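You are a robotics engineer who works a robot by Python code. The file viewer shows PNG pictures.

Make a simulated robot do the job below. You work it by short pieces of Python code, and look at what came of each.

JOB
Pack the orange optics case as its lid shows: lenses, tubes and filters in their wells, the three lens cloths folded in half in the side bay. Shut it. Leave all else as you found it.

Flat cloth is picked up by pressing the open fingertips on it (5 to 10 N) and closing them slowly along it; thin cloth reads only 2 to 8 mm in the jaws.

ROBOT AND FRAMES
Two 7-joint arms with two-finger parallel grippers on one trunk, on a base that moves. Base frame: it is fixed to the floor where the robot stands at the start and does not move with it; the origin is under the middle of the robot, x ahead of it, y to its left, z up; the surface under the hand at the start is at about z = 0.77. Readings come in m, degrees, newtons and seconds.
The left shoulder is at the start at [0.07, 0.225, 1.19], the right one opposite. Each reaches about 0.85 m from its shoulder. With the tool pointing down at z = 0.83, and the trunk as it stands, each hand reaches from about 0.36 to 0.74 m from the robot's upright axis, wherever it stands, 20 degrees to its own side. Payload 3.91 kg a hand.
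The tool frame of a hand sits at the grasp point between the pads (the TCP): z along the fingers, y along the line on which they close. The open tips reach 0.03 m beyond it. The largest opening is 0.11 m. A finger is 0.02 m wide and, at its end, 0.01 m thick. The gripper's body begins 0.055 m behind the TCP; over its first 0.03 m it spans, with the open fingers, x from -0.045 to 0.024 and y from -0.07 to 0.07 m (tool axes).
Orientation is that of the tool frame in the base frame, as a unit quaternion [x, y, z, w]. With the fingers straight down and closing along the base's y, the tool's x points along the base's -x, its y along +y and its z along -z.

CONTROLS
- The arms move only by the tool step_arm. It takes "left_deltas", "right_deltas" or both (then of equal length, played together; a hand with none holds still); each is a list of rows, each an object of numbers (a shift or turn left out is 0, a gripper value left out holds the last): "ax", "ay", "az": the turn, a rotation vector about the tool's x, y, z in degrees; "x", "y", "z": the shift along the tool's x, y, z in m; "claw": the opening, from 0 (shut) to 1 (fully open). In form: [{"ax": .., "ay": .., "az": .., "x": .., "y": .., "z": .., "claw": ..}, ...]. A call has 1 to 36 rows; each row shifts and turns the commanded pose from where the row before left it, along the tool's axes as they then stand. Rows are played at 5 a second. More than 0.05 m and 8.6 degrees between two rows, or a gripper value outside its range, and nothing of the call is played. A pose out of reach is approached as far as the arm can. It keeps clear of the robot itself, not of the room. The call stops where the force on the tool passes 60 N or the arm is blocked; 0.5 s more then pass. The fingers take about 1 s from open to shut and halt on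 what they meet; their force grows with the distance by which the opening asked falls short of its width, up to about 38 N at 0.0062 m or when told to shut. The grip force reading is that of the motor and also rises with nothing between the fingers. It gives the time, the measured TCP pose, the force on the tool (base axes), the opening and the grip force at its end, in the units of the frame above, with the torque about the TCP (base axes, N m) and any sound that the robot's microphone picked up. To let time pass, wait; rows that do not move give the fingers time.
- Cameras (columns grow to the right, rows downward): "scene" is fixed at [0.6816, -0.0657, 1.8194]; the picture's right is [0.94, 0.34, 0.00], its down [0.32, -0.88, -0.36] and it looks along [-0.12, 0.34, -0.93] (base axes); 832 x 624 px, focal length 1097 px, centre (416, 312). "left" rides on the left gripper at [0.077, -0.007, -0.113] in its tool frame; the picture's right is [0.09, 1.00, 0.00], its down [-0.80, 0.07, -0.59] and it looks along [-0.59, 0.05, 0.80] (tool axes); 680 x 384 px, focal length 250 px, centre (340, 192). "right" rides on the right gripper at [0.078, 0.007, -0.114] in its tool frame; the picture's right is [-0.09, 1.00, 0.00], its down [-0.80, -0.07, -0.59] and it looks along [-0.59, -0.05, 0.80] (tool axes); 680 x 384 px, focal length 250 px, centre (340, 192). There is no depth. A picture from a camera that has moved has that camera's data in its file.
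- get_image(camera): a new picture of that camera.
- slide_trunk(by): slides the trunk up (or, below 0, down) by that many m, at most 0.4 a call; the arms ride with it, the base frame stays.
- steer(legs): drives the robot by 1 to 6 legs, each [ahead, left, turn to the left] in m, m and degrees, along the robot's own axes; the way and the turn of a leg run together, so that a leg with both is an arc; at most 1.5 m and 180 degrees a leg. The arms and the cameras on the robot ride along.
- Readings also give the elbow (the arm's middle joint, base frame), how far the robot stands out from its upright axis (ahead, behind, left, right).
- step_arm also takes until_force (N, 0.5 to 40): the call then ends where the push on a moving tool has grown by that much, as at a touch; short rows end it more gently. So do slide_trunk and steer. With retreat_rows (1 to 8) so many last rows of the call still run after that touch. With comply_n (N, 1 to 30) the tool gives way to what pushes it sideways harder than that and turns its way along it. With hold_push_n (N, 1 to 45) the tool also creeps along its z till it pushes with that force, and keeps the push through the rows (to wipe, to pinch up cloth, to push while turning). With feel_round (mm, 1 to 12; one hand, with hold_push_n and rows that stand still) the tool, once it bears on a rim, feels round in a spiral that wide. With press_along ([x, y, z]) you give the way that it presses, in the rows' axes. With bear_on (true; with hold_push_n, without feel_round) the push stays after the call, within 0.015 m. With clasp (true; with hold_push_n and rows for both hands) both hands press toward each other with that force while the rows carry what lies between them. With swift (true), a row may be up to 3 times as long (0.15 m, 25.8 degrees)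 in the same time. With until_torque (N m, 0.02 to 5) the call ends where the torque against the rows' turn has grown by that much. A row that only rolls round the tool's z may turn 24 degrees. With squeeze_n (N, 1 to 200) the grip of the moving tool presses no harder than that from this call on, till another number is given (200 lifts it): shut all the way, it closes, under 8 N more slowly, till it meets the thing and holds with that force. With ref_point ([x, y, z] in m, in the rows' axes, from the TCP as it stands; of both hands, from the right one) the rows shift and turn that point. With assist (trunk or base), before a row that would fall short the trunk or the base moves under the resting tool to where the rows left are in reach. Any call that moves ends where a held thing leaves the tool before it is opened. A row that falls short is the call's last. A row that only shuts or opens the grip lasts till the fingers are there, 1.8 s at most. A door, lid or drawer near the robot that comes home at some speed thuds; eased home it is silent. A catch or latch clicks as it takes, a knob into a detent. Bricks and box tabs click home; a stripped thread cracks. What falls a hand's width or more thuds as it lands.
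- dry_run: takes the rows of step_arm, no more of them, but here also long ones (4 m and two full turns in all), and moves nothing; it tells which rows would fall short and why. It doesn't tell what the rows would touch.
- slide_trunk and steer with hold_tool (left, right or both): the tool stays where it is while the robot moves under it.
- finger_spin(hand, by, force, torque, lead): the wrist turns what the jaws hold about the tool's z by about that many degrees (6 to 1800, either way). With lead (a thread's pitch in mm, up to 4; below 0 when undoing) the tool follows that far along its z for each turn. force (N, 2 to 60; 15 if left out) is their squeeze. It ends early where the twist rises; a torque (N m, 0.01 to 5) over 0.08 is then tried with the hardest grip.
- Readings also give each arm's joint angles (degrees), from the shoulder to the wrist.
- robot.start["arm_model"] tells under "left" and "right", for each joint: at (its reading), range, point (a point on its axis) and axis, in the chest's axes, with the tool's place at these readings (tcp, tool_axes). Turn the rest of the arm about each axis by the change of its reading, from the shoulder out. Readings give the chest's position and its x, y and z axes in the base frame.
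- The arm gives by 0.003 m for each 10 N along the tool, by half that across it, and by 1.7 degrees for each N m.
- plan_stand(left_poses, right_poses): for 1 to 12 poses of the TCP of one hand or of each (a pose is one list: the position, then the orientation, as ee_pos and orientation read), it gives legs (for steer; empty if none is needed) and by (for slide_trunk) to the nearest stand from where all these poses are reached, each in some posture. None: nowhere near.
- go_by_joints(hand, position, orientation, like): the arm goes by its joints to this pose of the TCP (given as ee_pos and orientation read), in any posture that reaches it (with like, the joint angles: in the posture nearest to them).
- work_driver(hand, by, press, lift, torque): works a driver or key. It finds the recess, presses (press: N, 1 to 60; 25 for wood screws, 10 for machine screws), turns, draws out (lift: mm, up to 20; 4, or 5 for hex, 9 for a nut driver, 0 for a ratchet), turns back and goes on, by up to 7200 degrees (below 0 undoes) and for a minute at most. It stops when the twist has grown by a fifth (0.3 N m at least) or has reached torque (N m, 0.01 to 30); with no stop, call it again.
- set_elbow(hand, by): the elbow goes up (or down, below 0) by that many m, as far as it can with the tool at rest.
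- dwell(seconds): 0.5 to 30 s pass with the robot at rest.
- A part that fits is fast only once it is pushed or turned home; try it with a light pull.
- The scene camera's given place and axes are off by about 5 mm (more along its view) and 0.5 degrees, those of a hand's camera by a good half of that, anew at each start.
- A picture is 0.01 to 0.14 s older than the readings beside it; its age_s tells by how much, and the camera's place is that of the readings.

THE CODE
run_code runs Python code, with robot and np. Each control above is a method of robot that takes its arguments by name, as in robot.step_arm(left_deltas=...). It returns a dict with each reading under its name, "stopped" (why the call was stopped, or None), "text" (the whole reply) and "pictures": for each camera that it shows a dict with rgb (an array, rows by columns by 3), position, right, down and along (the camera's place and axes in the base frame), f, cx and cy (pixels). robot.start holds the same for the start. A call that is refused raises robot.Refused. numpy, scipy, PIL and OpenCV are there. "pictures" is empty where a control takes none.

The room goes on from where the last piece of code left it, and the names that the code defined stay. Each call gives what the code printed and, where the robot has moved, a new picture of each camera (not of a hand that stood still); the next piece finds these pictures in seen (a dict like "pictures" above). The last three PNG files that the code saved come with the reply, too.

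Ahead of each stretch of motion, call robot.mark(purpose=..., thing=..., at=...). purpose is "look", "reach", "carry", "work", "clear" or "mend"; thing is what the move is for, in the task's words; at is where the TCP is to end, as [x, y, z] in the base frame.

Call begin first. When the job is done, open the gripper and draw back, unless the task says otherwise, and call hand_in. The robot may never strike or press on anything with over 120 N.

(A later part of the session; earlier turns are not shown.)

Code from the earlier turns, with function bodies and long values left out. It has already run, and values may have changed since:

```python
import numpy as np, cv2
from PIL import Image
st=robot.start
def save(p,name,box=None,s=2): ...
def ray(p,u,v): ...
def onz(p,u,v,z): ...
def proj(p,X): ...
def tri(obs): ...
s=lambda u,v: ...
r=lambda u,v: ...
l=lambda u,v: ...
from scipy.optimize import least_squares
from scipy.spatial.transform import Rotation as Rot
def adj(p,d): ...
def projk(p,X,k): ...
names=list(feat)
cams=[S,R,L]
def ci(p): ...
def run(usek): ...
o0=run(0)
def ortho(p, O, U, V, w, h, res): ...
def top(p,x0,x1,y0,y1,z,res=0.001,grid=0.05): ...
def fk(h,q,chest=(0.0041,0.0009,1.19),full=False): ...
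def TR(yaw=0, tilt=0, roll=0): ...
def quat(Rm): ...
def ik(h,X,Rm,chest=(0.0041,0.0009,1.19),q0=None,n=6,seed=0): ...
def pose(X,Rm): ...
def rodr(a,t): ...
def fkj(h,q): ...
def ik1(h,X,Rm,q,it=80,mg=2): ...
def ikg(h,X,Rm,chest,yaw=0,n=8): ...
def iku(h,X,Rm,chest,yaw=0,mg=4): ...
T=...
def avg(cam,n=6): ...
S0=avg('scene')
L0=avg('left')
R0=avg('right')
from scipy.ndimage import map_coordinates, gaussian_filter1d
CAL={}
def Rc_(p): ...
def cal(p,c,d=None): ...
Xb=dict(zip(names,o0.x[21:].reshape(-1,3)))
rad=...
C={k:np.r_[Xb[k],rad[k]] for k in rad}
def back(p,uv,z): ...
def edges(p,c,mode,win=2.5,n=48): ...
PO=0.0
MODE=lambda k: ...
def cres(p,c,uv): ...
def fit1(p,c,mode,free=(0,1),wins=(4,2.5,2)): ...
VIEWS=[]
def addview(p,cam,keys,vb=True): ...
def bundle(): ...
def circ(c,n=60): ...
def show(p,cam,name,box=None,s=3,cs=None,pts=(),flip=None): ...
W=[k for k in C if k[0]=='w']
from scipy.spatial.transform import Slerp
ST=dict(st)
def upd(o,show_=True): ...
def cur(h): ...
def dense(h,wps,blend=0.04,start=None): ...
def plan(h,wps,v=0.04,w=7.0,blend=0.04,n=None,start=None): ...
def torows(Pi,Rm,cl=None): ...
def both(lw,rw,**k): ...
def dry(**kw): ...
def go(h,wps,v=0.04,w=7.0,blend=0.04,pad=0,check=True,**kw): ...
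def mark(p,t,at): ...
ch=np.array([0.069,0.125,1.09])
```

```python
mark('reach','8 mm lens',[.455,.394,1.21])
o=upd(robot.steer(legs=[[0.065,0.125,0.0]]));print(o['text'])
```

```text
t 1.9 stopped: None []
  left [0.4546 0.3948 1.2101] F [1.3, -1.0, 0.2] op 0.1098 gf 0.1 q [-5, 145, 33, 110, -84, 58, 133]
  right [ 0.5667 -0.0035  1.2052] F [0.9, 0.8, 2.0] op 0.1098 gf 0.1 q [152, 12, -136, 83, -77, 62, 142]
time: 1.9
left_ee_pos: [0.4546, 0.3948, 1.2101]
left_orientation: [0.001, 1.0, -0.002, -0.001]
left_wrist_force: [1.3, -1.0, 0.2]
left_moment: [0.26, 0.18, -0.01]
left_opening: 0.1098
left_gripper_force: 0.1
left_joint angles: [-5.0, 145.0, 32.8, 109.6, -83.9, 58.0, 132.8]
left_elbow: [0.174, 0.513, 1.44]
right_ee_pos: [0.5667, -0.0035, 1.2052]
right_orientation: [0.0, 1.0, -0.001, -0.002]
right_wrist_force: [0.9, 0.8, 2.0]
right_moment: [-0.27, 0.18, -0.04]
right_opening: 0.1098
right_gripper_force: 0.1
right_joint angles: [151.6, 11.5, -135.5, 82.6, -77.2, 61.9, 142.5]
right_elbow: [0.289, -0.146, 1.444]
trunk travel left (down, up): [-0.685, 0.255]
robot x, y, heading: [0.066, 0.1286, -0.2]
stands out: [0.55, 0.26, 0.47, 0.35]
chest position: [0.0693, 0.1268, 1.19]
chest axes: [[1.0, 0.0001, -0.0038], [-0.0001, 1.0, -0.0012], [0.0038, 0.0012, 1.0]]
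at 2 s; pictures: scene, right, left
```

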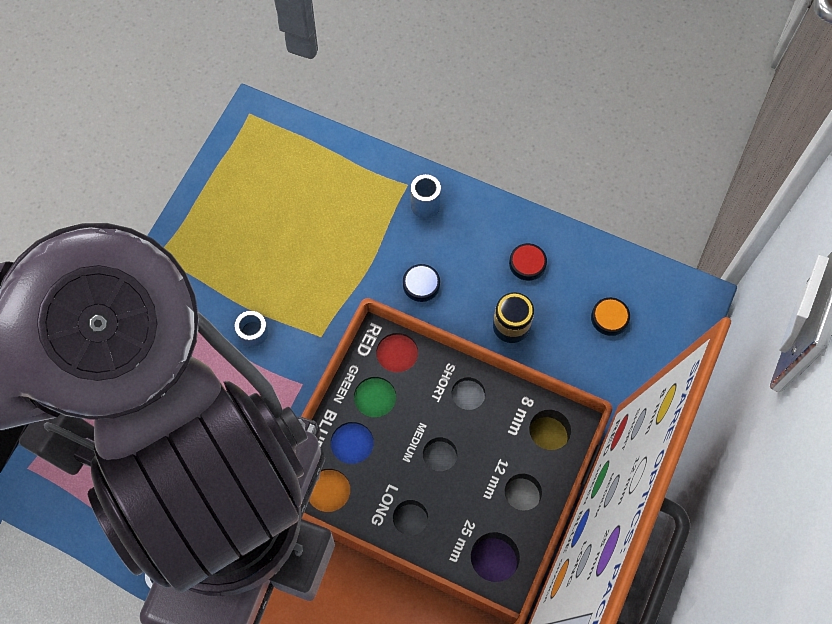

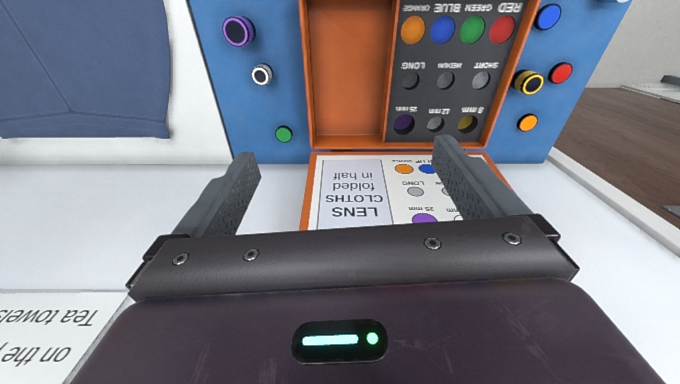

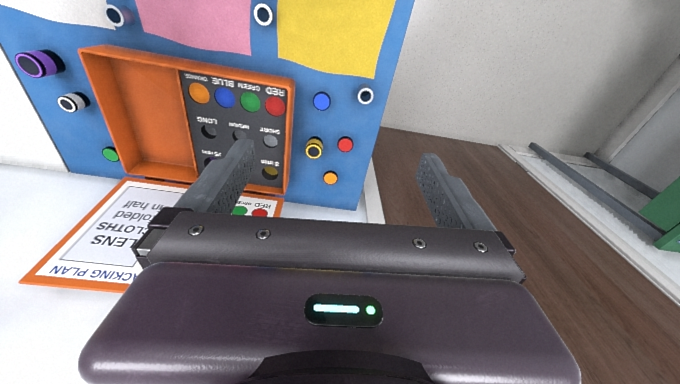

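```python
GONE=set()
def autoview(cam,p=None,skip=(),nmin=30,tol=.003,n=4):
    p=p or avg(cam,n);q=cal(p,cam);ob={};txt=[]
    for k in C:
        if k in GONE or k in skip:continue
        d=C[k][:3]-q['position']
        if d@q['along']<.03:continue
        u=proj(q,C[k][:3])
        if not(0<u[0]<p['rgb'].shape[1] and 0<u[1]<(p['rgb'].shape[0] if cam=='scene' else 225)):continue
        pxmm=p['f']/np.linalg.norm(d)/1000
        c,uv,e=fit1(q,C[k],MODE(k),free=(0,1),wins=(max(2.5,min(2.5*pxmm,5)),2,2))
        if len(uv)>=nmin and np.linalg.norm(c[:2]-C[k][:2])<tol and e<.38:ob[k]=uv;txt.append('%s %s n%d e%.2f'%(k,np.round((c-C[k])[:2]*1000,1),len(uv),e))
    print(cam,'; '.join(txt));VIEWS.append((cam,p,ob));return p
pr=autoview('right');pl=autoview('left',skip=('w_25','w_12','w_med','f_green'))
bundle()
mark('reach','8 mm lens',[.615,.352,.92])
upd(robot.slide_trunk(by=-0.10))
X=np.array([.612,.352,.925]);e,q=iku('left',X,TR(-5,15),ST['chest position']);print(e,q)
o=upd(robot.go_by_joints(hand='left',position=X.tolist(),orientation=quat(TR(-5,15)).tolist(),like=[float(a) for a in q]))
```

```text
right w_red [-0.3  0.4] n37 e0.30; w_green [-0.2  0.9] n48 e0.22; w_blue [-0.1  0.3] n45 e0.23; w_orange [-0.2 -0.8] n48 e0.24; w_short [0.4 0.8] n47 e0.24; w_med [0.3 0.3] n45 e0.22; w_long [0.  0.1] n37 e0.23; w_8 [0.4 0.8] n48 e0.12; w_12 [0.6 0.4] n46 e0.21; w_25 [0.7 0.1] n48 e0.14; f_red [-0.   1.3] n36 e0.21; f_orange [0.7 1.6] n48 e0.21; f_blue [-0.2  1.1] n48 e0.16; f_green [ 0.1 -0.7] n48 e0.13; l_8 [0.1 1.5] n48 e0.14; l_12 [-0.2 -0.9] n48 e0.14; l_25 [-0.6 -0.8] n48 e0.13
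left w_green [ 1.  -1.3] n47 e0.29; w_blue [ 0.9 -1.4] n42 e0.24; w_orange [ 0.9 -1.3] n39 e0.32; w_short [ 1.2 -0.6] n44 e0.25; w_long [ 0.9 -1. ] n39 e0.22; w_8 [ 0.9 -0.3] n47 e0.15; f_red [ 0.8 -0.2] n42 e0.17; f_orange [ 1.  -0.3] n48 e0.17; f_blue [ 0.7 -0.6] n48 e0.14; l_8 [ 0.8 -0.2] n48 e0.23; l_12 [ 0.5 -1.4] n48 e0.13; l_25 [ 0.4 -1. ] n48 e0.14; t_A [0.7 0.1] n48 e0.12; t_B [ 0.4 -0.4] n48 e0.19; t_C [ 0.4 -0.7] n48 e0.15
scene [-0.7 -2.3  2.7] [ 0.44  0.33 -0.1 ]
right [ 0.6 -0.4  5.9] [-0.23 -0.27  0.13]
left [-1.3  0.6 -5.7] [-0.   -0.01  0.05]
rms 0.23214495536408292
{'w_red': [0.5466, 0.2684, 0.816, 0.0202], 'w_green': [0.5425, 0.2191, 0.8161, 0.0204], 'w_blue': [0.5381, 0.1697, 0.8161, 0.0202], 'w_orange': [0.5337, 0.1202, 0.8161, 0.0201], 'w_short': [0.6251, 0.2527, 0.8161, 0.0163], 'w_med': [0.6194, 0.1875, 0.8161, 0.0162], 'w_long': [0.6137, 0.1222, 0.8161, 0.0162], 'w_8': [0.7091, 0.2454, 0.8161, 0.0195], 'w_12': [0.7034, 0.1802, 0.8161, 0.0172], 'w_25': [0.6978, 0.115, 0.8161, 0.022], 'f_red': [0.6346, 0.4215, 0.7829, 0.0166], 'f_orange': [0.7325, 0.3923, 0.7829, 0.0167], 'f_blue': [0.5385, 0.3611, 0.7829, 0.0165], 'f_green': [0.7112, -0.1476, 0.7829, 0.0165], 'l_8': [0.6404, 0.3493, 0.8185, 0.0133], 'l_12': [0.5808, -0.1565, 0.8132, 0.0105], 'l_25': [0.5087, -0.1754, 0.8233, 0.0158], 't_A': [0.5112, 0.4493, 0.8121, 0.0108], 't_B': [0.3953, 0.253, 0.7924, 0.0108], 't_C': [0.4185, -0.0012, 0.8028, 0.0109]}
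[[-0.1  0.2 -0.2 -0.4 -0.1  0.1]
 [ 0.1 -0.1  0.3  0.1 -0.5 -0.3]
 [ 0.1 -0.1  0.1  0.4  0.  -0. ]]
t 3.7 stopped: None []
  left [0.4539 0.394  1.1111] F [1.2, -0.1, 0.4] op 0.1098 gf 0.1 q [-5, 145, 33, 109, -84, 58, 133]
  right [ 0.5655 -0.0039  1.1059] F [2.2, 1.7, 2.5] op 0.1098 gf 0.0 q [152, 11, -135, 82, -77, 62, 142]
0.2 [133, 40, -133, 102, -61, 17, 143]
t 9.5 stopped: None []
  left [0.6118 0.352  0.9242] F [0.9, -0.4, -0.1] op 0.1098 gf 0.0 q [130, 42, -128, 102, -65, 15, 142]
  right [ 0.5663 -0.0043  1.1055] F [1.1, 1.0, 1.2] op 0.1098 gf 0.2 q [151, 12, -135, 82, -78, 61, 142]
at 10 s; pictures: scene, right, left
```

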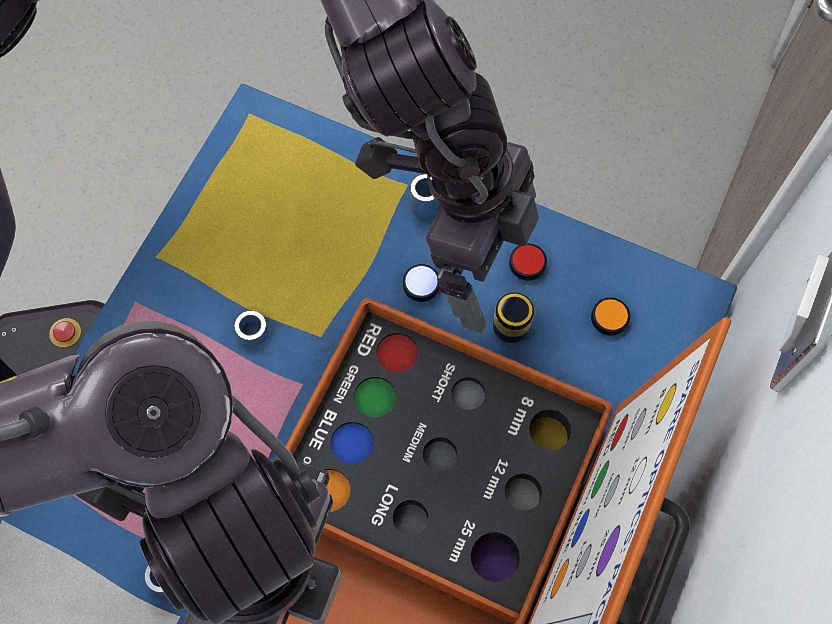

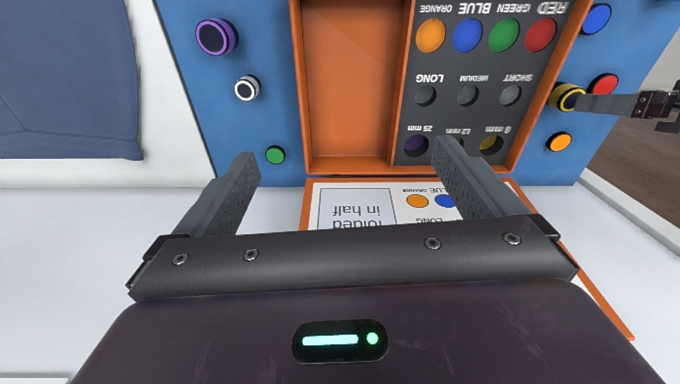

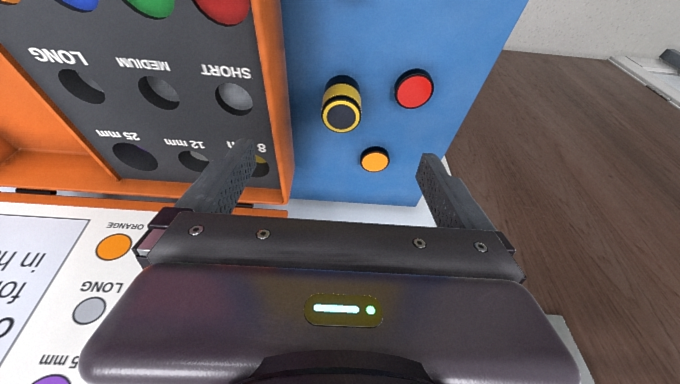

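```python
pl=autoview('left',skip=('w_8','w_12'));pr=autoview('right',skip=('w_12','l_8','f_red'))
bundle()
def tips(h,op=None):
    X,Rm=cur(h);op=ST[h+'_opening'] if op is None else op
    return [X+Rm@np.array([x,s_*op/2,0.03]) for s_ in(-1,1) for x in(-.01,.01)]
show(pl,'left','a.png',(40,0,500,240),4,pts=tips('left'))
show(pr,'right','b.png',(170,0,630,240),4,pts=tips('right'))
# well depths: fit the floor circle on the far side, scene and right cameras
for k in W:
    out=[]
    for cam,p in(('scene',S0),('right',VIEWS[3][1])):
        q=cal(p,cam);im=p['rgb'].astype(float).sum(2);best=[]
        v=C[k][:2]-q['position'][:2];t0=np.arctan2(v[1],v[0]);t=t0+np.linspace(-.6,.6,15)
        ds=np.arange(.002,.04,.0005)
        for d in ds:
            f=lambda r_:map_coordinates(im,(proj(q,np.c_[C[k][0]+r_*np.cos(t),C[k][1]+r_*np.sin(t),C[k][2]-d+0*t])-.5)[:,::-1].T,order=1).mean()
            best.append(f(C[k][3]-.0007)-f(C[k][3]+.0007))
        out.append(round(ds[np.argmax(best)],4))
    print(k,out)
```

```text
left w_short [0.7 1.5] n48 e0.29; w_med [0.8 2. ] n47 e0.22; w_long [1.  2.5] n43 e0.23; w_25 [0.2 2.5] n45 e0.27; f_red [1.4 0.3] n48 e0.12; f_orange [0.6 0.2] n48 e0.11; l_8 [0.6 0.6] n48 e0.31
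right w_red [0.4 0.6] n48 e0.17; w_green [0.2 0.7] n48 e0.22; w_blue [0.3 0.8] n47 e0.17; w_orange [0.5 0.9] n42 e0.36; w_short [-0.1  0.5] n47 e0.25; w_med [-0.1  0.6] n40 e0.20; w_long [-0.   0.7] n42 e0.18; w_8 [-0.2  0.5] n48 e0.15; w_25 [0. 1.] n47 e0.20; f_orange [-0.2  0.6] n48 e0.13; f_blue [0.2 0.5] n41 e0.14; f_green [0.  1.4] n48 e0.14; l_12 [0.2 1.4] n48 e0.22; l_25 [0.4 1.5] n48 e0.17
scene [ 0.5 -1.9 -1.2] [ 0.47  0.36 -0.14]
right [-0.5  0.7  5.6] [-0.28 -0.22  0.14]
left [-0.3  1.1 -6.6] [-0.05  0.03  0.04]
rms 0.22939402677881993
{'w_red': [0.5481, 0.2695, 0.8144, 0.0203], 'w_green': [0.544, 0.22, 0.8145, 0.0205], 'w_blue': [0.5396, 0.1703, 0.8144, 0.0203], 'w_orange': [0.5352, 0.1205, 0.8144, 0.0203], 'w_short': [0.627, 0.2538, 0.8144, 0.0163], 'w_med': [0.6213, 0.1882, 0.8144, 0.0163], 'w_long': [0.6156, 0.1226, 0.8144, 0.0163], 'w_8': [0.7115, 0.2465, 0.8144, 0.0197], 'w_12': [0.7058, 0.1809, 0.8144, 0.0173], 'w_25': [0.7002, 0.1153, 0.8145, 0.0221], 'f_red': [0.6366, 0.4234, 0.7815, 0.0167], 'f_orange': [0.7349, 0.3941, 0.7815, 0.0168], 'f_blue': [0.54, 0.3626, 0.7815, 0.0166], 'f_green': [0.7135, -0.1485, 0.7815, 0.0165], 'l_8': [0.6423, 0.3509, 0.817, 0.0135], 'l_12': [0.5826, -0.1576, 0.8114, 0.0106], 'l_25': [0.5101, -0.1766, 0.8215, 0.016], 't_A': [0.5124, 0.4514, 0.8105, 0.0108], 't_B': [0.3961, 0.2539, 0.7906, 0.0108], 't_C': [0.4195, -0.0015, 0.8009, 0.011]}
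[[ 0.3 -0.   0.1 -0.1  0.4  0.2]
 [-0.1 -0.1 -0.2  0.4 -0.1 -0.3]
 [-0.3  0.1 -0.2 -0.1 -0.4 -0.1]]
w_red [np.float64(0.005), np.float64(0.0045)]
w_green [np.float64(0.006), np.float64(0.0055)]
w_blue [np.float64(0.006), np.float64(0.0065)]
w_orange [np.float64(0.0055), np.float64(0.0045)]
w_short [np.float64(0.01), np.float64(0.009)]
w_med [np.float64(0.0145), np.float64(0.014)]
w_long [np.float64(0.0195), np.float64(0.0185)]
w_8 [np.float64(0.025), np.float64(0.024)]
w_12 [np.float64(0.019), np.float64(0.0185)]
w_25 [np.float64(0.029), np.float64(0.029)]
at 10 s; pictures: a.png, b.png
```

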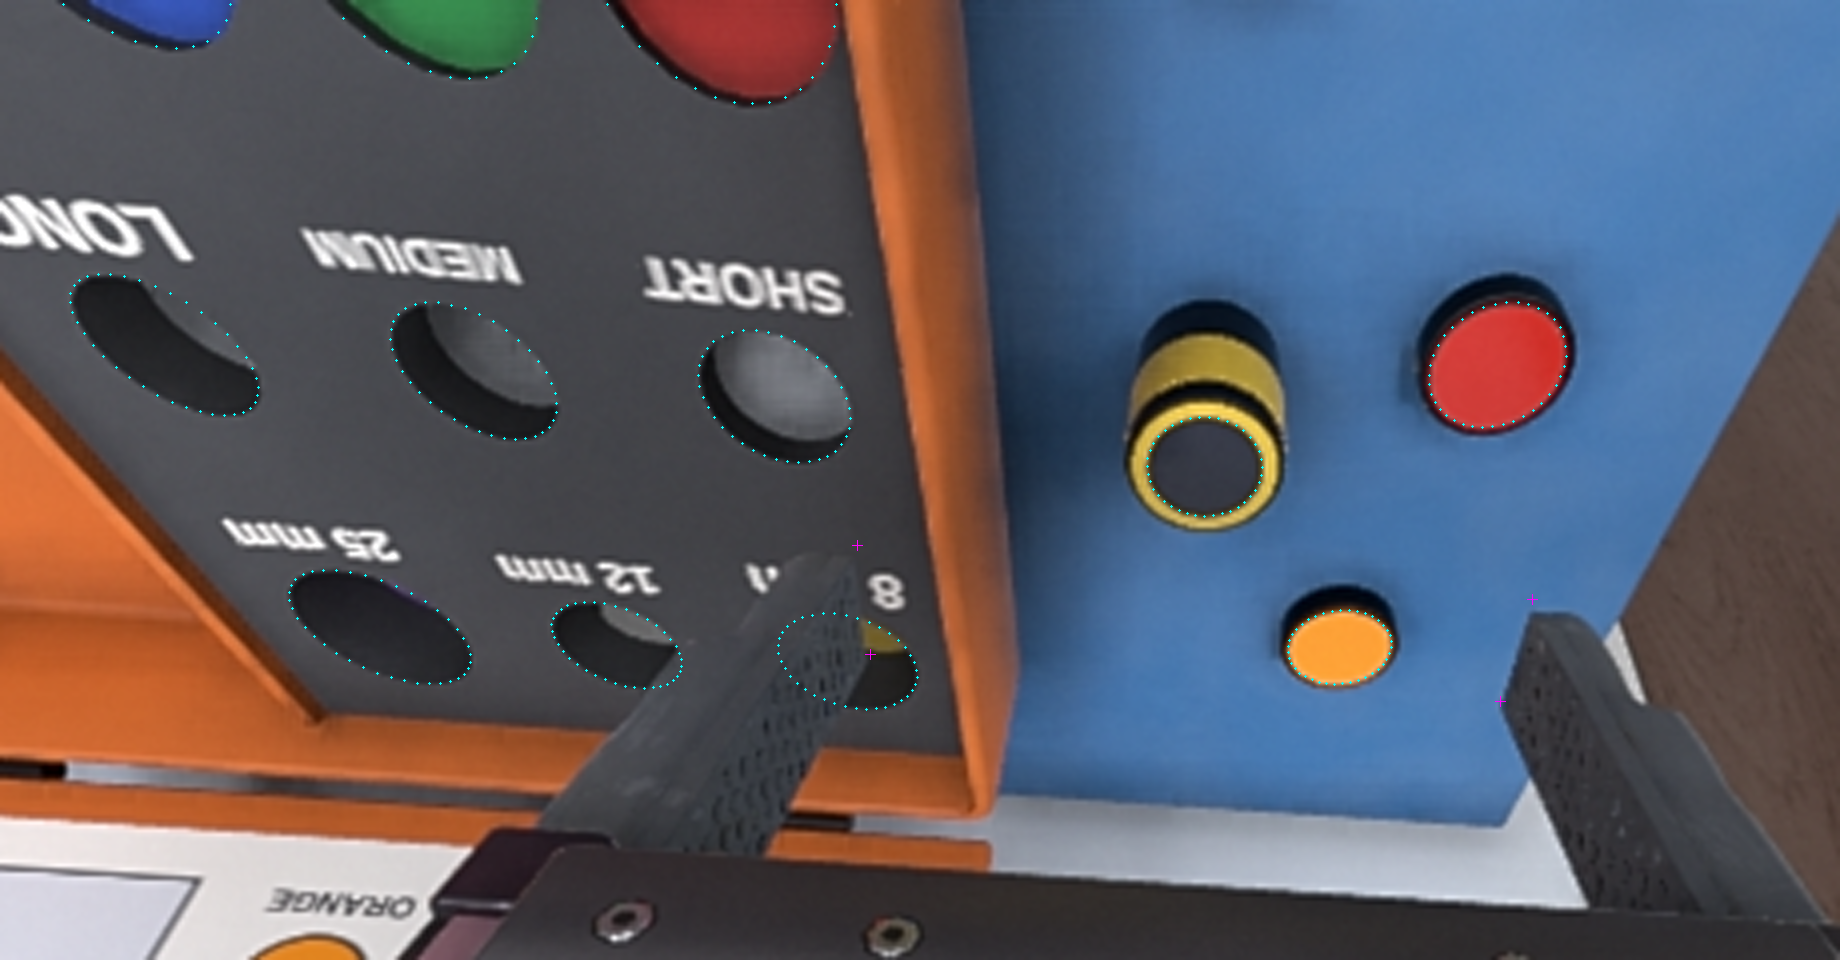

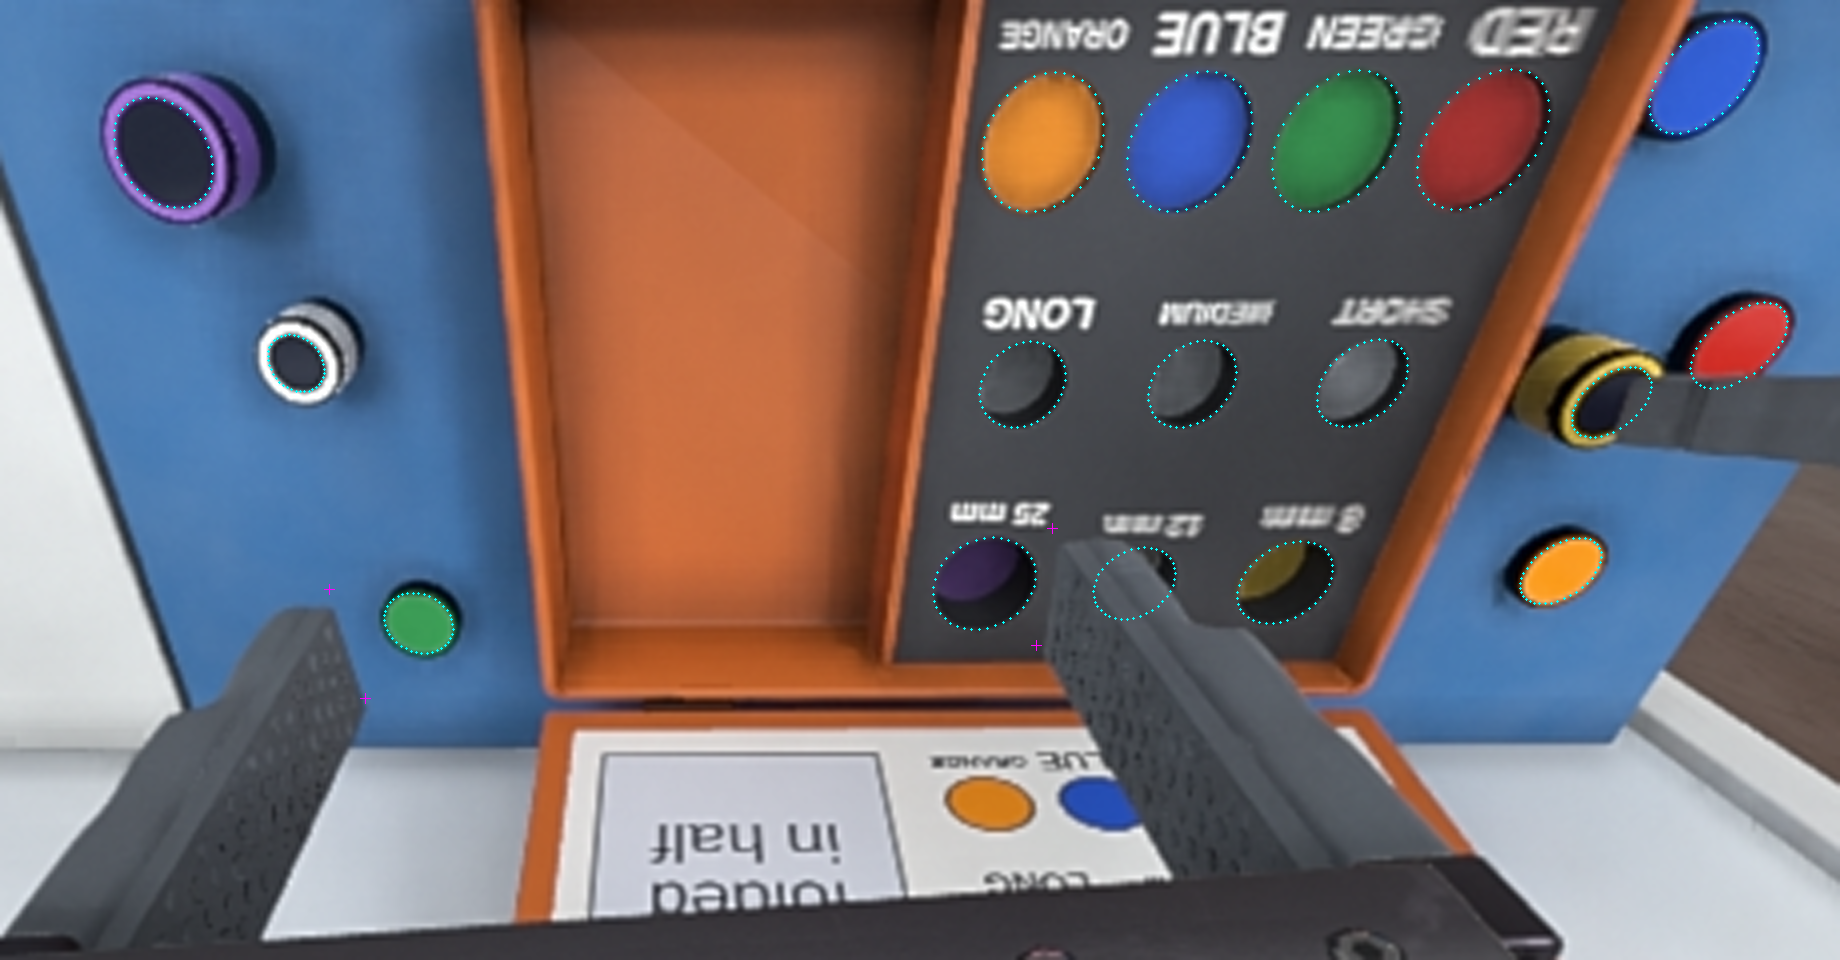

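```python
HT=dict(l_8=.045,l_12=.040,l_25=.050,t_A=.04,t_B=.02,t_C=.03,f_red=.01,f_blue=.01,f_orange=.01,f_green=.01)
DIA=dict(l_8=.036,l_12=.032,l_25=.042,t_A=.03,t_B=.03,t_C=.03,f_red=.038,f_blue=.038,f_orange=.038,f_green=.038)
WELL=dict(l_8='w_8',l_12='w_12',l_25='w_25',t_A='w_long',t_B='w_short',t_C='w_med',f_red='w_red',f_blue='w_blue',f_orange='w_orange',f_green='w_green')
DEP=dict(w_8=.025,w_12=.02,w_25=.03,w_long=.02,w_short=.01,w_med=.015,w_red=.005,w_blue=.005,w_orange=.005,w_green=.005)
NAME=dict(l_8='8 mm lens',l_12='12 mm lens',l_25='25 mm lens',t_A='long tube',t_B='short tube',t_C='medium tube',f_red='red filter',f_blue='blue filter',f_orange='orange filter',f_green='green filter')
def tcp_for(top,Rm,ov):
    G=np.array(top[:3])-[0,0,ov/2];return G-Rm[:,2]*(0.03-ov/2/abs(Rm[2,2]))
def grip(h,op=0.0,**k):return upd(robot.step_arm(**{h+'_deltas':[{'claw':op/0.11}]},**k))
HELD={}
def inhand(h,k,ztop=None,p=None):
    """top circle of the held part in tool axes"""
    p=p or avg(h,4);q=cal(p,h);X,Rm=cur(h)
    if ztop is None:c0=np.r_[X+Rm@HELD[h],C[k][3]]
    else:c0=np.r_[C[k][:2],ztop,C[k][3]]
    c,uv,e=fit1(q,c0,MODE(k),free=(0,1),wins=(5,3,2));c2,_,e2=fit1(q,c,MODE(k),free=(0,1,2),wins=(2,))
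    print('held',k,'moved',np.round((c-c0)[:2]*1000,2),len(uv),round(e,2),'free z',np.round((c2-c0)[:3]*1000,1),'tool',np.round(Rm.T@(c[:3]-X)*1000,1))
    return c,Rm.T@(c[:3]-X),p
Rm=TR(-5,15);Xg=tcp_for(C['l_8'],Rm,.014);print(Xg)
mark('reach','8 mm lens',Xg)
go('left',[(Xg+[-.003,0,.035],Rm,.056),(Xg,Rm,.056)],v=.013)
grip('left',0,squeeze_n=20)
c,HELD['left'],p=inhand('left','l_8',C['l_8'][2]);GONE.add('l_8')
show(p,'left','a.png',(190,40,490,240),5,cs=[c])
```

```text
[0.63643648 0.35139225 0.83200512]
t 11.8 stopped: None []
  left [0.6361 0.3512 0.8327] F [-0.2, -0.7, 1.0] op 0.0559 gf 0.1 q [114, 41, -124, 96, -60, 4, 139]
  right [ 0.5663 -0.0044  1.1055] F [1.6, -0.3, 2.4] op 0.1098 gf 0.0 q [151, 12, -135, 82, -78, 62, 142]
t 13.1 stopped: None []
  left [0.6364 0.352  0.8327] F [-0.3, -1.0, 0.9] op 0.0369 gf 17.9 q [114, 41, -124, 95, -60, 5, 138]
  right [ 0.5663 -0.0044  1.1055] F [1.6, -0.4, 2.2] op 0.1098 gf 0.1 q [151, 12, -135, 82, -78, 62, 142]
held l_8 moved [ 0.17 -0.05] 48 0.46 free z [-2.4  0.1  2.6] tool [-1.9 -0.6 16.7]
at 13 s; pictures: scene, left, a.png
```

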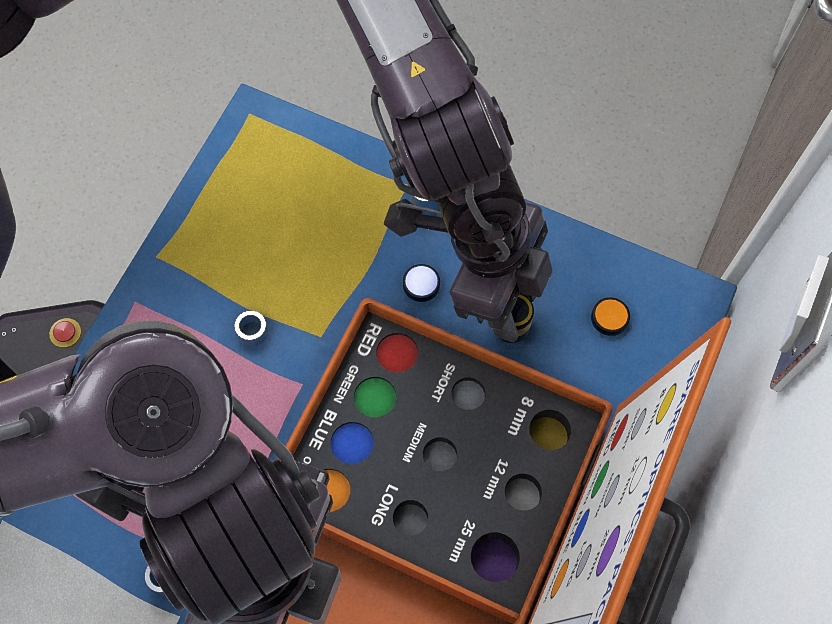

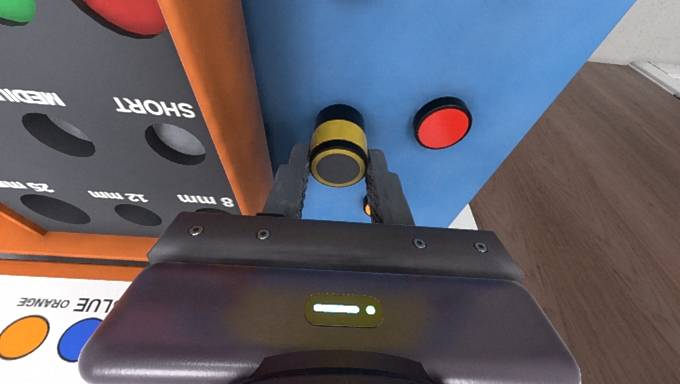

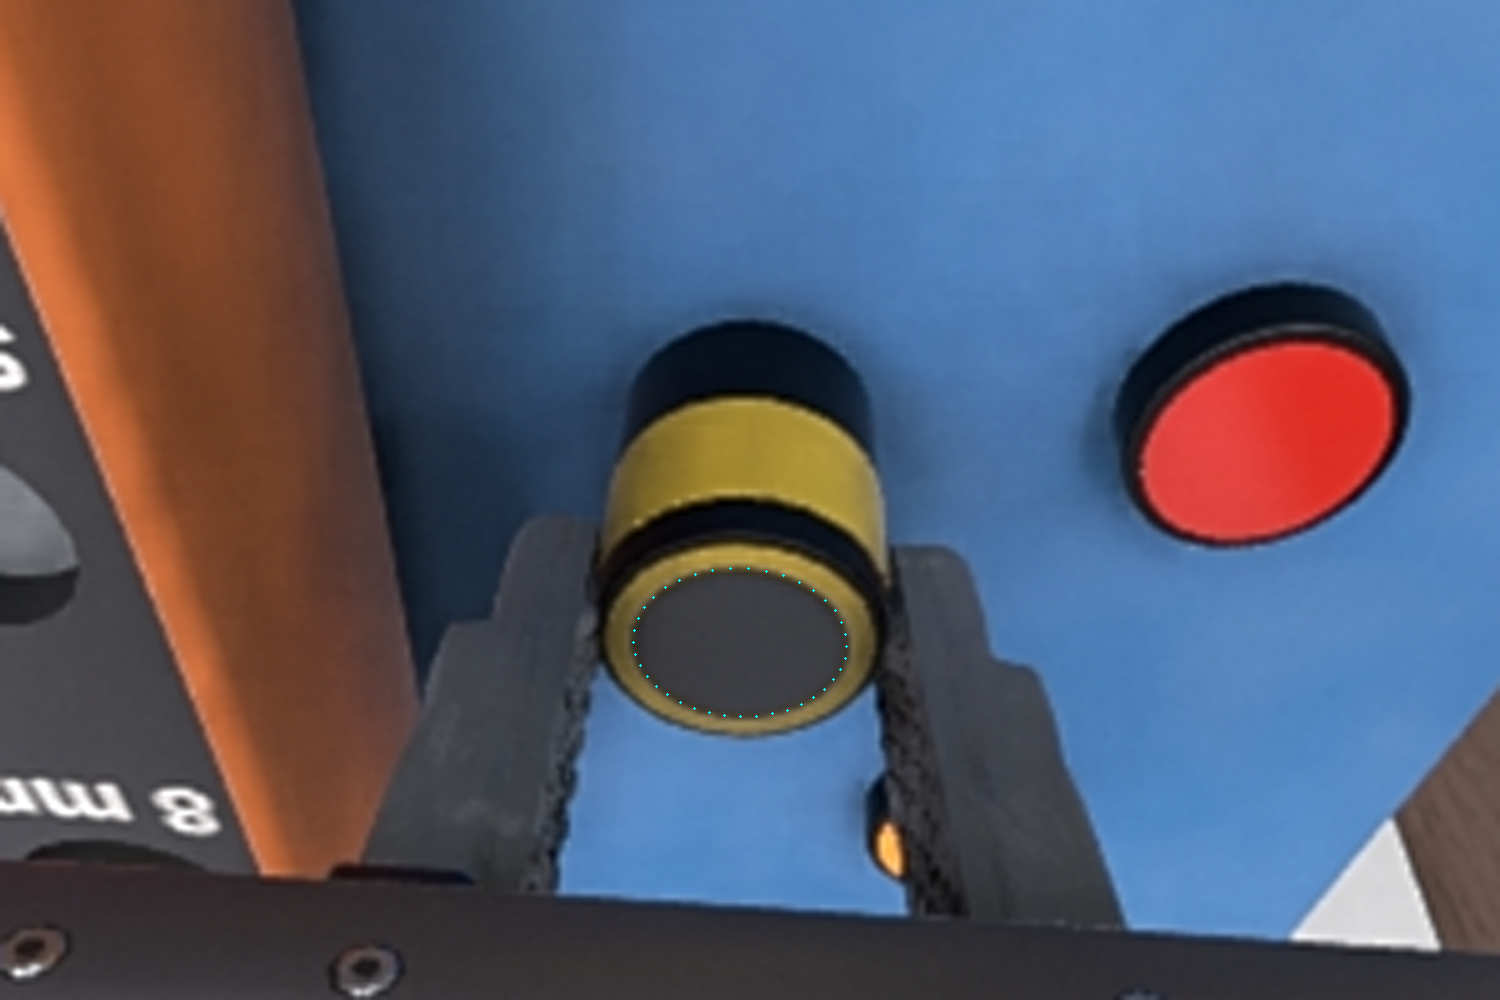

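```python
Sq=cal(S0,'scene');Rq=cal(R0,'right');Lq=cal(L0,'left');R3=cal(VIEWS[6][1],'right');L5=cal(VIEWS[5][1],'left')
d=C['w_red'][:2]-C['w_orange'][:2];d/=np.linalg.norm(d);cv=np.r_[d,0];cu=np.array([d[1],-d[0],0]);print(np.degrees(np.arctan2(cu[1],cu[0])))
O=C['w_med'][:3]*[1,1,0]
uvz=lambda X:np.round([(X-O)@cu,(X-O)@cv,X[2]],4)
XY=lambda u,v,z:O+cu*u+cv*v+[0,0,z]
for k in W:print(k,uvz(C[k][:3]))
z4=lambda u,v:(280+u/4,230+v/4)
for nm,(u,v) in dict(foamBL=(1290,738),foamFL=(355,330)).items():print(nm,uvz(onz(Sq,*z4(u,v),.8144)))
r6=lambda u,v:(R3,170+u/4,v/4);l5=lambda u,v:(L5,40+u/4,v/4);r0=lambda u,v:(Rq,290+u/5,20+v/5);l0=lambda u,v:(Lq,90+u/5,40+v/5);s3=lambda u,v:(Sq,130+u/3,160+v/3)
for nm,o in dict(rimBL=[l5(985,814),r6(1368,690),r0(1226,742),s3(1440,727)],divBack=[l5(322,722),r6(888,662),s3(1165,1368)],rimFRin=[r0(472,92),l0(390,286)],floorBR=[r6(571,626),r0(428,682)],
  rimFLin=[s3(716,432),l0(1298,436),r0(1560,88)],rimBRin=[r6(558,690),r0(415,738)],lidBL=[l5(992,843),r6(1372,711),r0(1226,763)],lidTL=[(Sq,1458/2,638/2),(Rq,240+1575/4,1135/4),(R3,633,337)]).items():
    X,e=tri(o);print(nm,uvz(X),e)
print(uvz(onz(R3,170+571/4,626/4,.777)),uvz(onz(R3,170+558/4,690/4,.837)),uvz(onz(R3,170+868/4,626/4,.777)))
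```

```text
-4.9375657678039016
w_red [-0.0799  0.0747  0.8144]
w_green [-0.0797  0.025   0.8145]
w_blue [-0.0799 -0.0248  0.8144]
w_orange [-0.0799 -0.0748  0.8144]
w_short [0.     0.0658 0.8144]
w_med [0.     0.     0.8144]
w_long [-0.     -0.0659  0.8144]
w_8 [0.0848 0.0659 0.8144]
w_12 [0.0848 0.     0.8144]
w_25 [ 0.0849 -0.0658  0.8145]
foamBL [0.1242 0.1008 0.8144]
foamFL [-0.1233  0.1007  0.8144]
rimBL [0.1255 0.106  0.8364] [array([0.5, 0.4]), array([-0.3, -0.2]), array([0.6, 0. ]), array([-0.3,  1.2])]
divBack [ 0.1237 -0.1043  0.8173] [array([-0.6, -1. ]), array([-0.2,  0.8]), array([ 0.2, -1. ])]
rimFRin [-0.1237 -0.2554  0.8347] [array([0.1, 0.2]), array([-0.1, -0.2])]
floorBR [ 0.1063 -0.2493  0.8123] [array([0. , 0.3]), array([-0. , -0.2])]
rimFLin [-0.1235  0.1012  0.8339] [array([-0.6,  0.5]), array([0.3, 0.4]), array([-0.1, -0.3])]
rimBRin [ 0.1277 -0.2553  0.8292] [array([-0.1, -0.7]), array([0. , 0.6])]
lidBL [0.134  0.1076 0.8409] [array([0.1, 0. ]), array([-1. , -0.1]), array([0.8, 0.1])]
lidTL [0.1681 0.1086 1.0955] [array([-0.2, -1.1]), array([-0.9, -0.8]), array([0.2, 1.1])]
[ 0.1248 -0.2538  0.777 ] [ 0.1244 -0.2541  0.837 ] [ 0.1254 -0.107   0.777 ]
at 13 s; pictures: none, as the robot has not moved
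```

```python
q=cal(p,'left');X,Rm=cur('left')
for u,v in((530,518),(505,560),(460,622),(425,690),(370,850)):
    o_,d_=ray(q,190+u/5,40+v/5);o_=Rm.T@(o_-X);d_=Rm.T@d_;print(np.round(o_+d_*(0.01-o_[0])/d_[0],4))
ZF=lambda:float(np.mean([C[k][2] for k in W]))
UP={}
def setup(h):
    X,Rm=cur(h);UP[h]=Rm.T@np.array([0,0,1.])
def level(h,Rm):
    """nearest orientation to Rm that keeps the held part upright"""
    a=Rm@UP[h];return Rot.from_rotvec(np.cross(a,[0,0,1])).as_matrix()@Rm
def carry(h,k,Rm,gap=.005,clear=.852,v=.035,via=None):
    X,R0_=cur(h);Rm=level(h,Rm);w=C[WELL[k]]
    Xh=np.r_[w[:2],ZF()+gap+HT[k]]-Rm@HELD[h]
    dz=clear+HT[k]-(X+R0_@HELD[h])[2];zc=X[2]+dz
    mark('carry',NAME[k],Xh-[0,0,gap+DEP[WELL[k]]])
    wps=[(np.r_[X[:2],zc+.008],R0_,None)]+(via or [])+[(np.r_[Xh[:2],zc+.008],Rm,None),(Xh,Rm,None)]
    rows=plan(h,wps,v=v,blend=.02);o=robot.dry_run(**{h+'_deltas':rows})
    if 'fall short' in o['text'] and 'would fall short' in o['text']:print(o['text']);return None
    print(len(rows),o['text'][:80]);return upd(robot.step_arm(**{h+'_deltas':rows}))
def align(h,k,skip=()):
    p=avg(h,4);q=cal(p,h);c,t,_=inhand(h,k,p=p);w=WELL[k];ds=[];ws=[];cs=[c]
    for j in W:
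        if j in GONE or j in skip:continue
        u=proj(q,C[j][:3])
        if not(-10<u[0]<690 and -10<u[1]<215):continue
        cc,uv,e=fit1(q,C[j],'first',free=(0,1),wins=(3,2,2));dd=(cc-C[j])[:2]
        ok=len(uv)>=30 and e<.4 and np.linalg.norm(dd)<.003 and j!=w
        print('  ',j,np.round(dd*1000,2),len(uv),round(e,2),ok)
        if ok:ds.append(dd);ws.append(1/(np.linalg.norm(C[j][:2]-C[w][:2])**2));
    off=np.average(ds,0,ws) if ds else np.zeros(2)
    X,Rm=cur(h);up=Rm@UP[h];bot=c[:3]-up*HT[k];err=C[w][:2]+off-bot[:2]
    print('well off',np.round(off*1000,2),'correction mm',np.round(err*1000,2),'lean',np.round(np.degrees(up[:2]),2),'gap',round((bot[2]-ZF())*1000,1))
    cs+=[C[j]+np.r_[off,0,0] for j in W if j not in GONE]+[np.r_[bot,DIA[k]/2]]
    show(p,h,'a.png',(170,0,510,230),5,cs=cs)
    return err,bot[2]-ZF()
setup('left');DIA['l_8']=.0365
carry('left','l_8',TR(-5,15))
err,gap=align('left','l_8')
```

```text
[ 0.01   -0.028   0.0242]
[ 0.01   -0.0293  0.0127]
[ 0.01   -0.0318 -0.002 ]
[ 0.01   -0.0327 -0.0154]
[ 0.01   -0.0322 -0.0396]
9 every row is in reach
t 15.3 stopped: None []
  left [0.706  0.2467 0.8799] F [0.7, -0.4, -0.4] op 0.0369 gf 18.0 q [112, 18, -119, 72, -65, 14, 141]
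  right [ 0.5662 -0.0047  1.1056] F [1.2, 0.3, 1.9] op 0.1098 gf 0.0 q [151, 12, -135, 83, -78, 61, 142]
held l_8 moved [-0.09  0.02] 48 0.46 free z [-2.7  0.1  2.7] tool [-1.8 -0.6 16.7]
   w_8 [ 0.44 -0.58] 31 0.25 False
   w_12 [ 0.32 -0.21] 45 0.2 True
   w_25 [0.34 0.03] 48 0.13 True
well off [ 0.32 -0.16] correction mm [-0.47  0.68] lean [-0.25 -0.09] gap 4.8
at 15 s; pictures: scene, left, a.png
```

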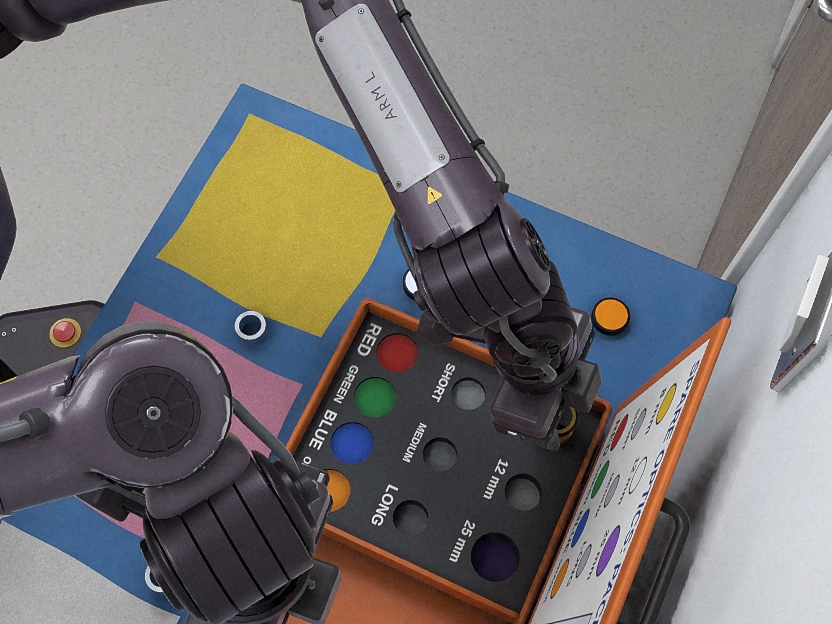

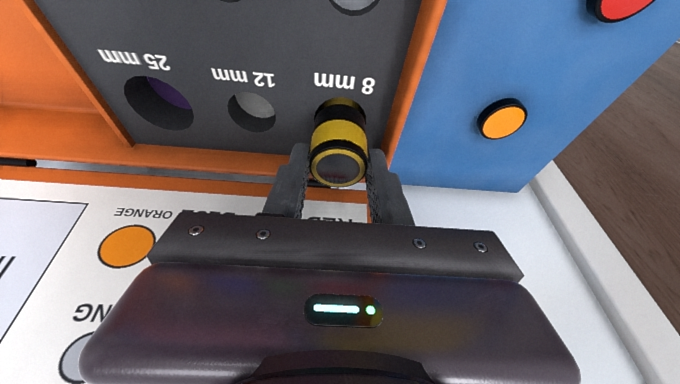

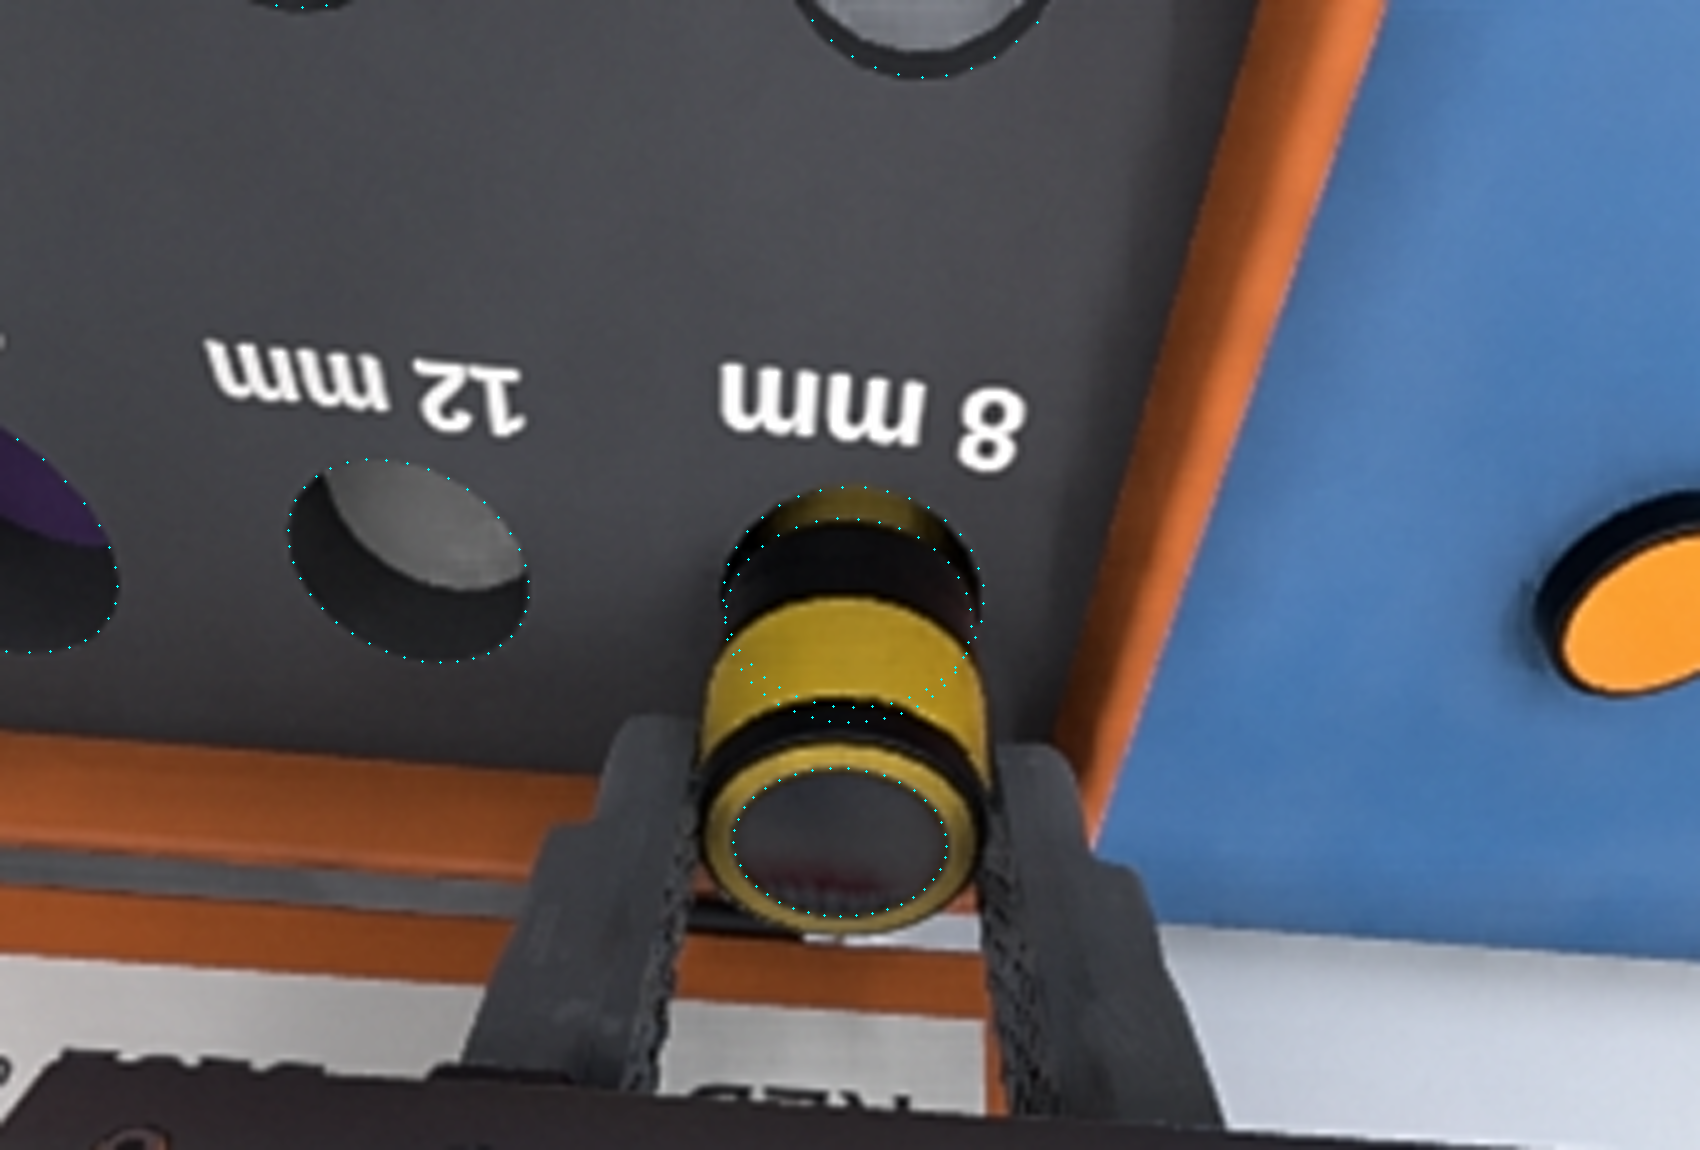

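```python
def insert(h,k,err,gap,extra=.001,f=6):
    X,Rm=cur(h);D=gap+DEP[WELL[k]]+extra;e=np.r_[err,0]
    zs=[0,gap*.25,gap*.6]+list(np.linspace(gap*.6,D,max(2,int(np.ceil((D-gap*.6)/.0045))+1))[1:])
    Pi=np.array([X+e*min(1,i/1.0)-[0,0,z] for i,z in enumerate(zs)])
    o=upd(robot.step_arm(**{h+'_deltas':torows(Pi,[Rm]*len(Pi))},until_force=f))
    X2,R2=cur(h);bot=(X2+R2@HELD[h])[2]-HT[k];print('depth in well mm',round((ZF()-bot)*1000,1),'of',DEP[WELL[k]]*1000,'xy',np.round((X2-X-e)[:2]*1000,1));return ZF()-bot
insert('left','l_8',err,gap)
c,t,p=inhand('left','l_8');show(p,'left','a.png',(170,0,510,230),4,cs=[c])
```

```text
t 17.4 stopped: None []
  left [0.7052 0.247  0.8507] F [0.9, -0.5, 1.5] op 0.0369 gf 17.6 q [109, 18, -121, 73, -61, 13, 142]
  right [ 0.5663 -0.005   1.1055] F [1.1, 0.3, 2.0] op 0.1098 gf 0.0 q [151, 12, -135, 83, -78, 61, 142]
depth in well mm 24.4 of 25.0 xy [-0.3 -0.4]
held l_8 moved [0.05 0.11] 47 0.45 free z [-2.5  0.2  2.6] tool [-1.9 -0.5 16.7]
at 17 s; pictures: scene, left, a.png
```

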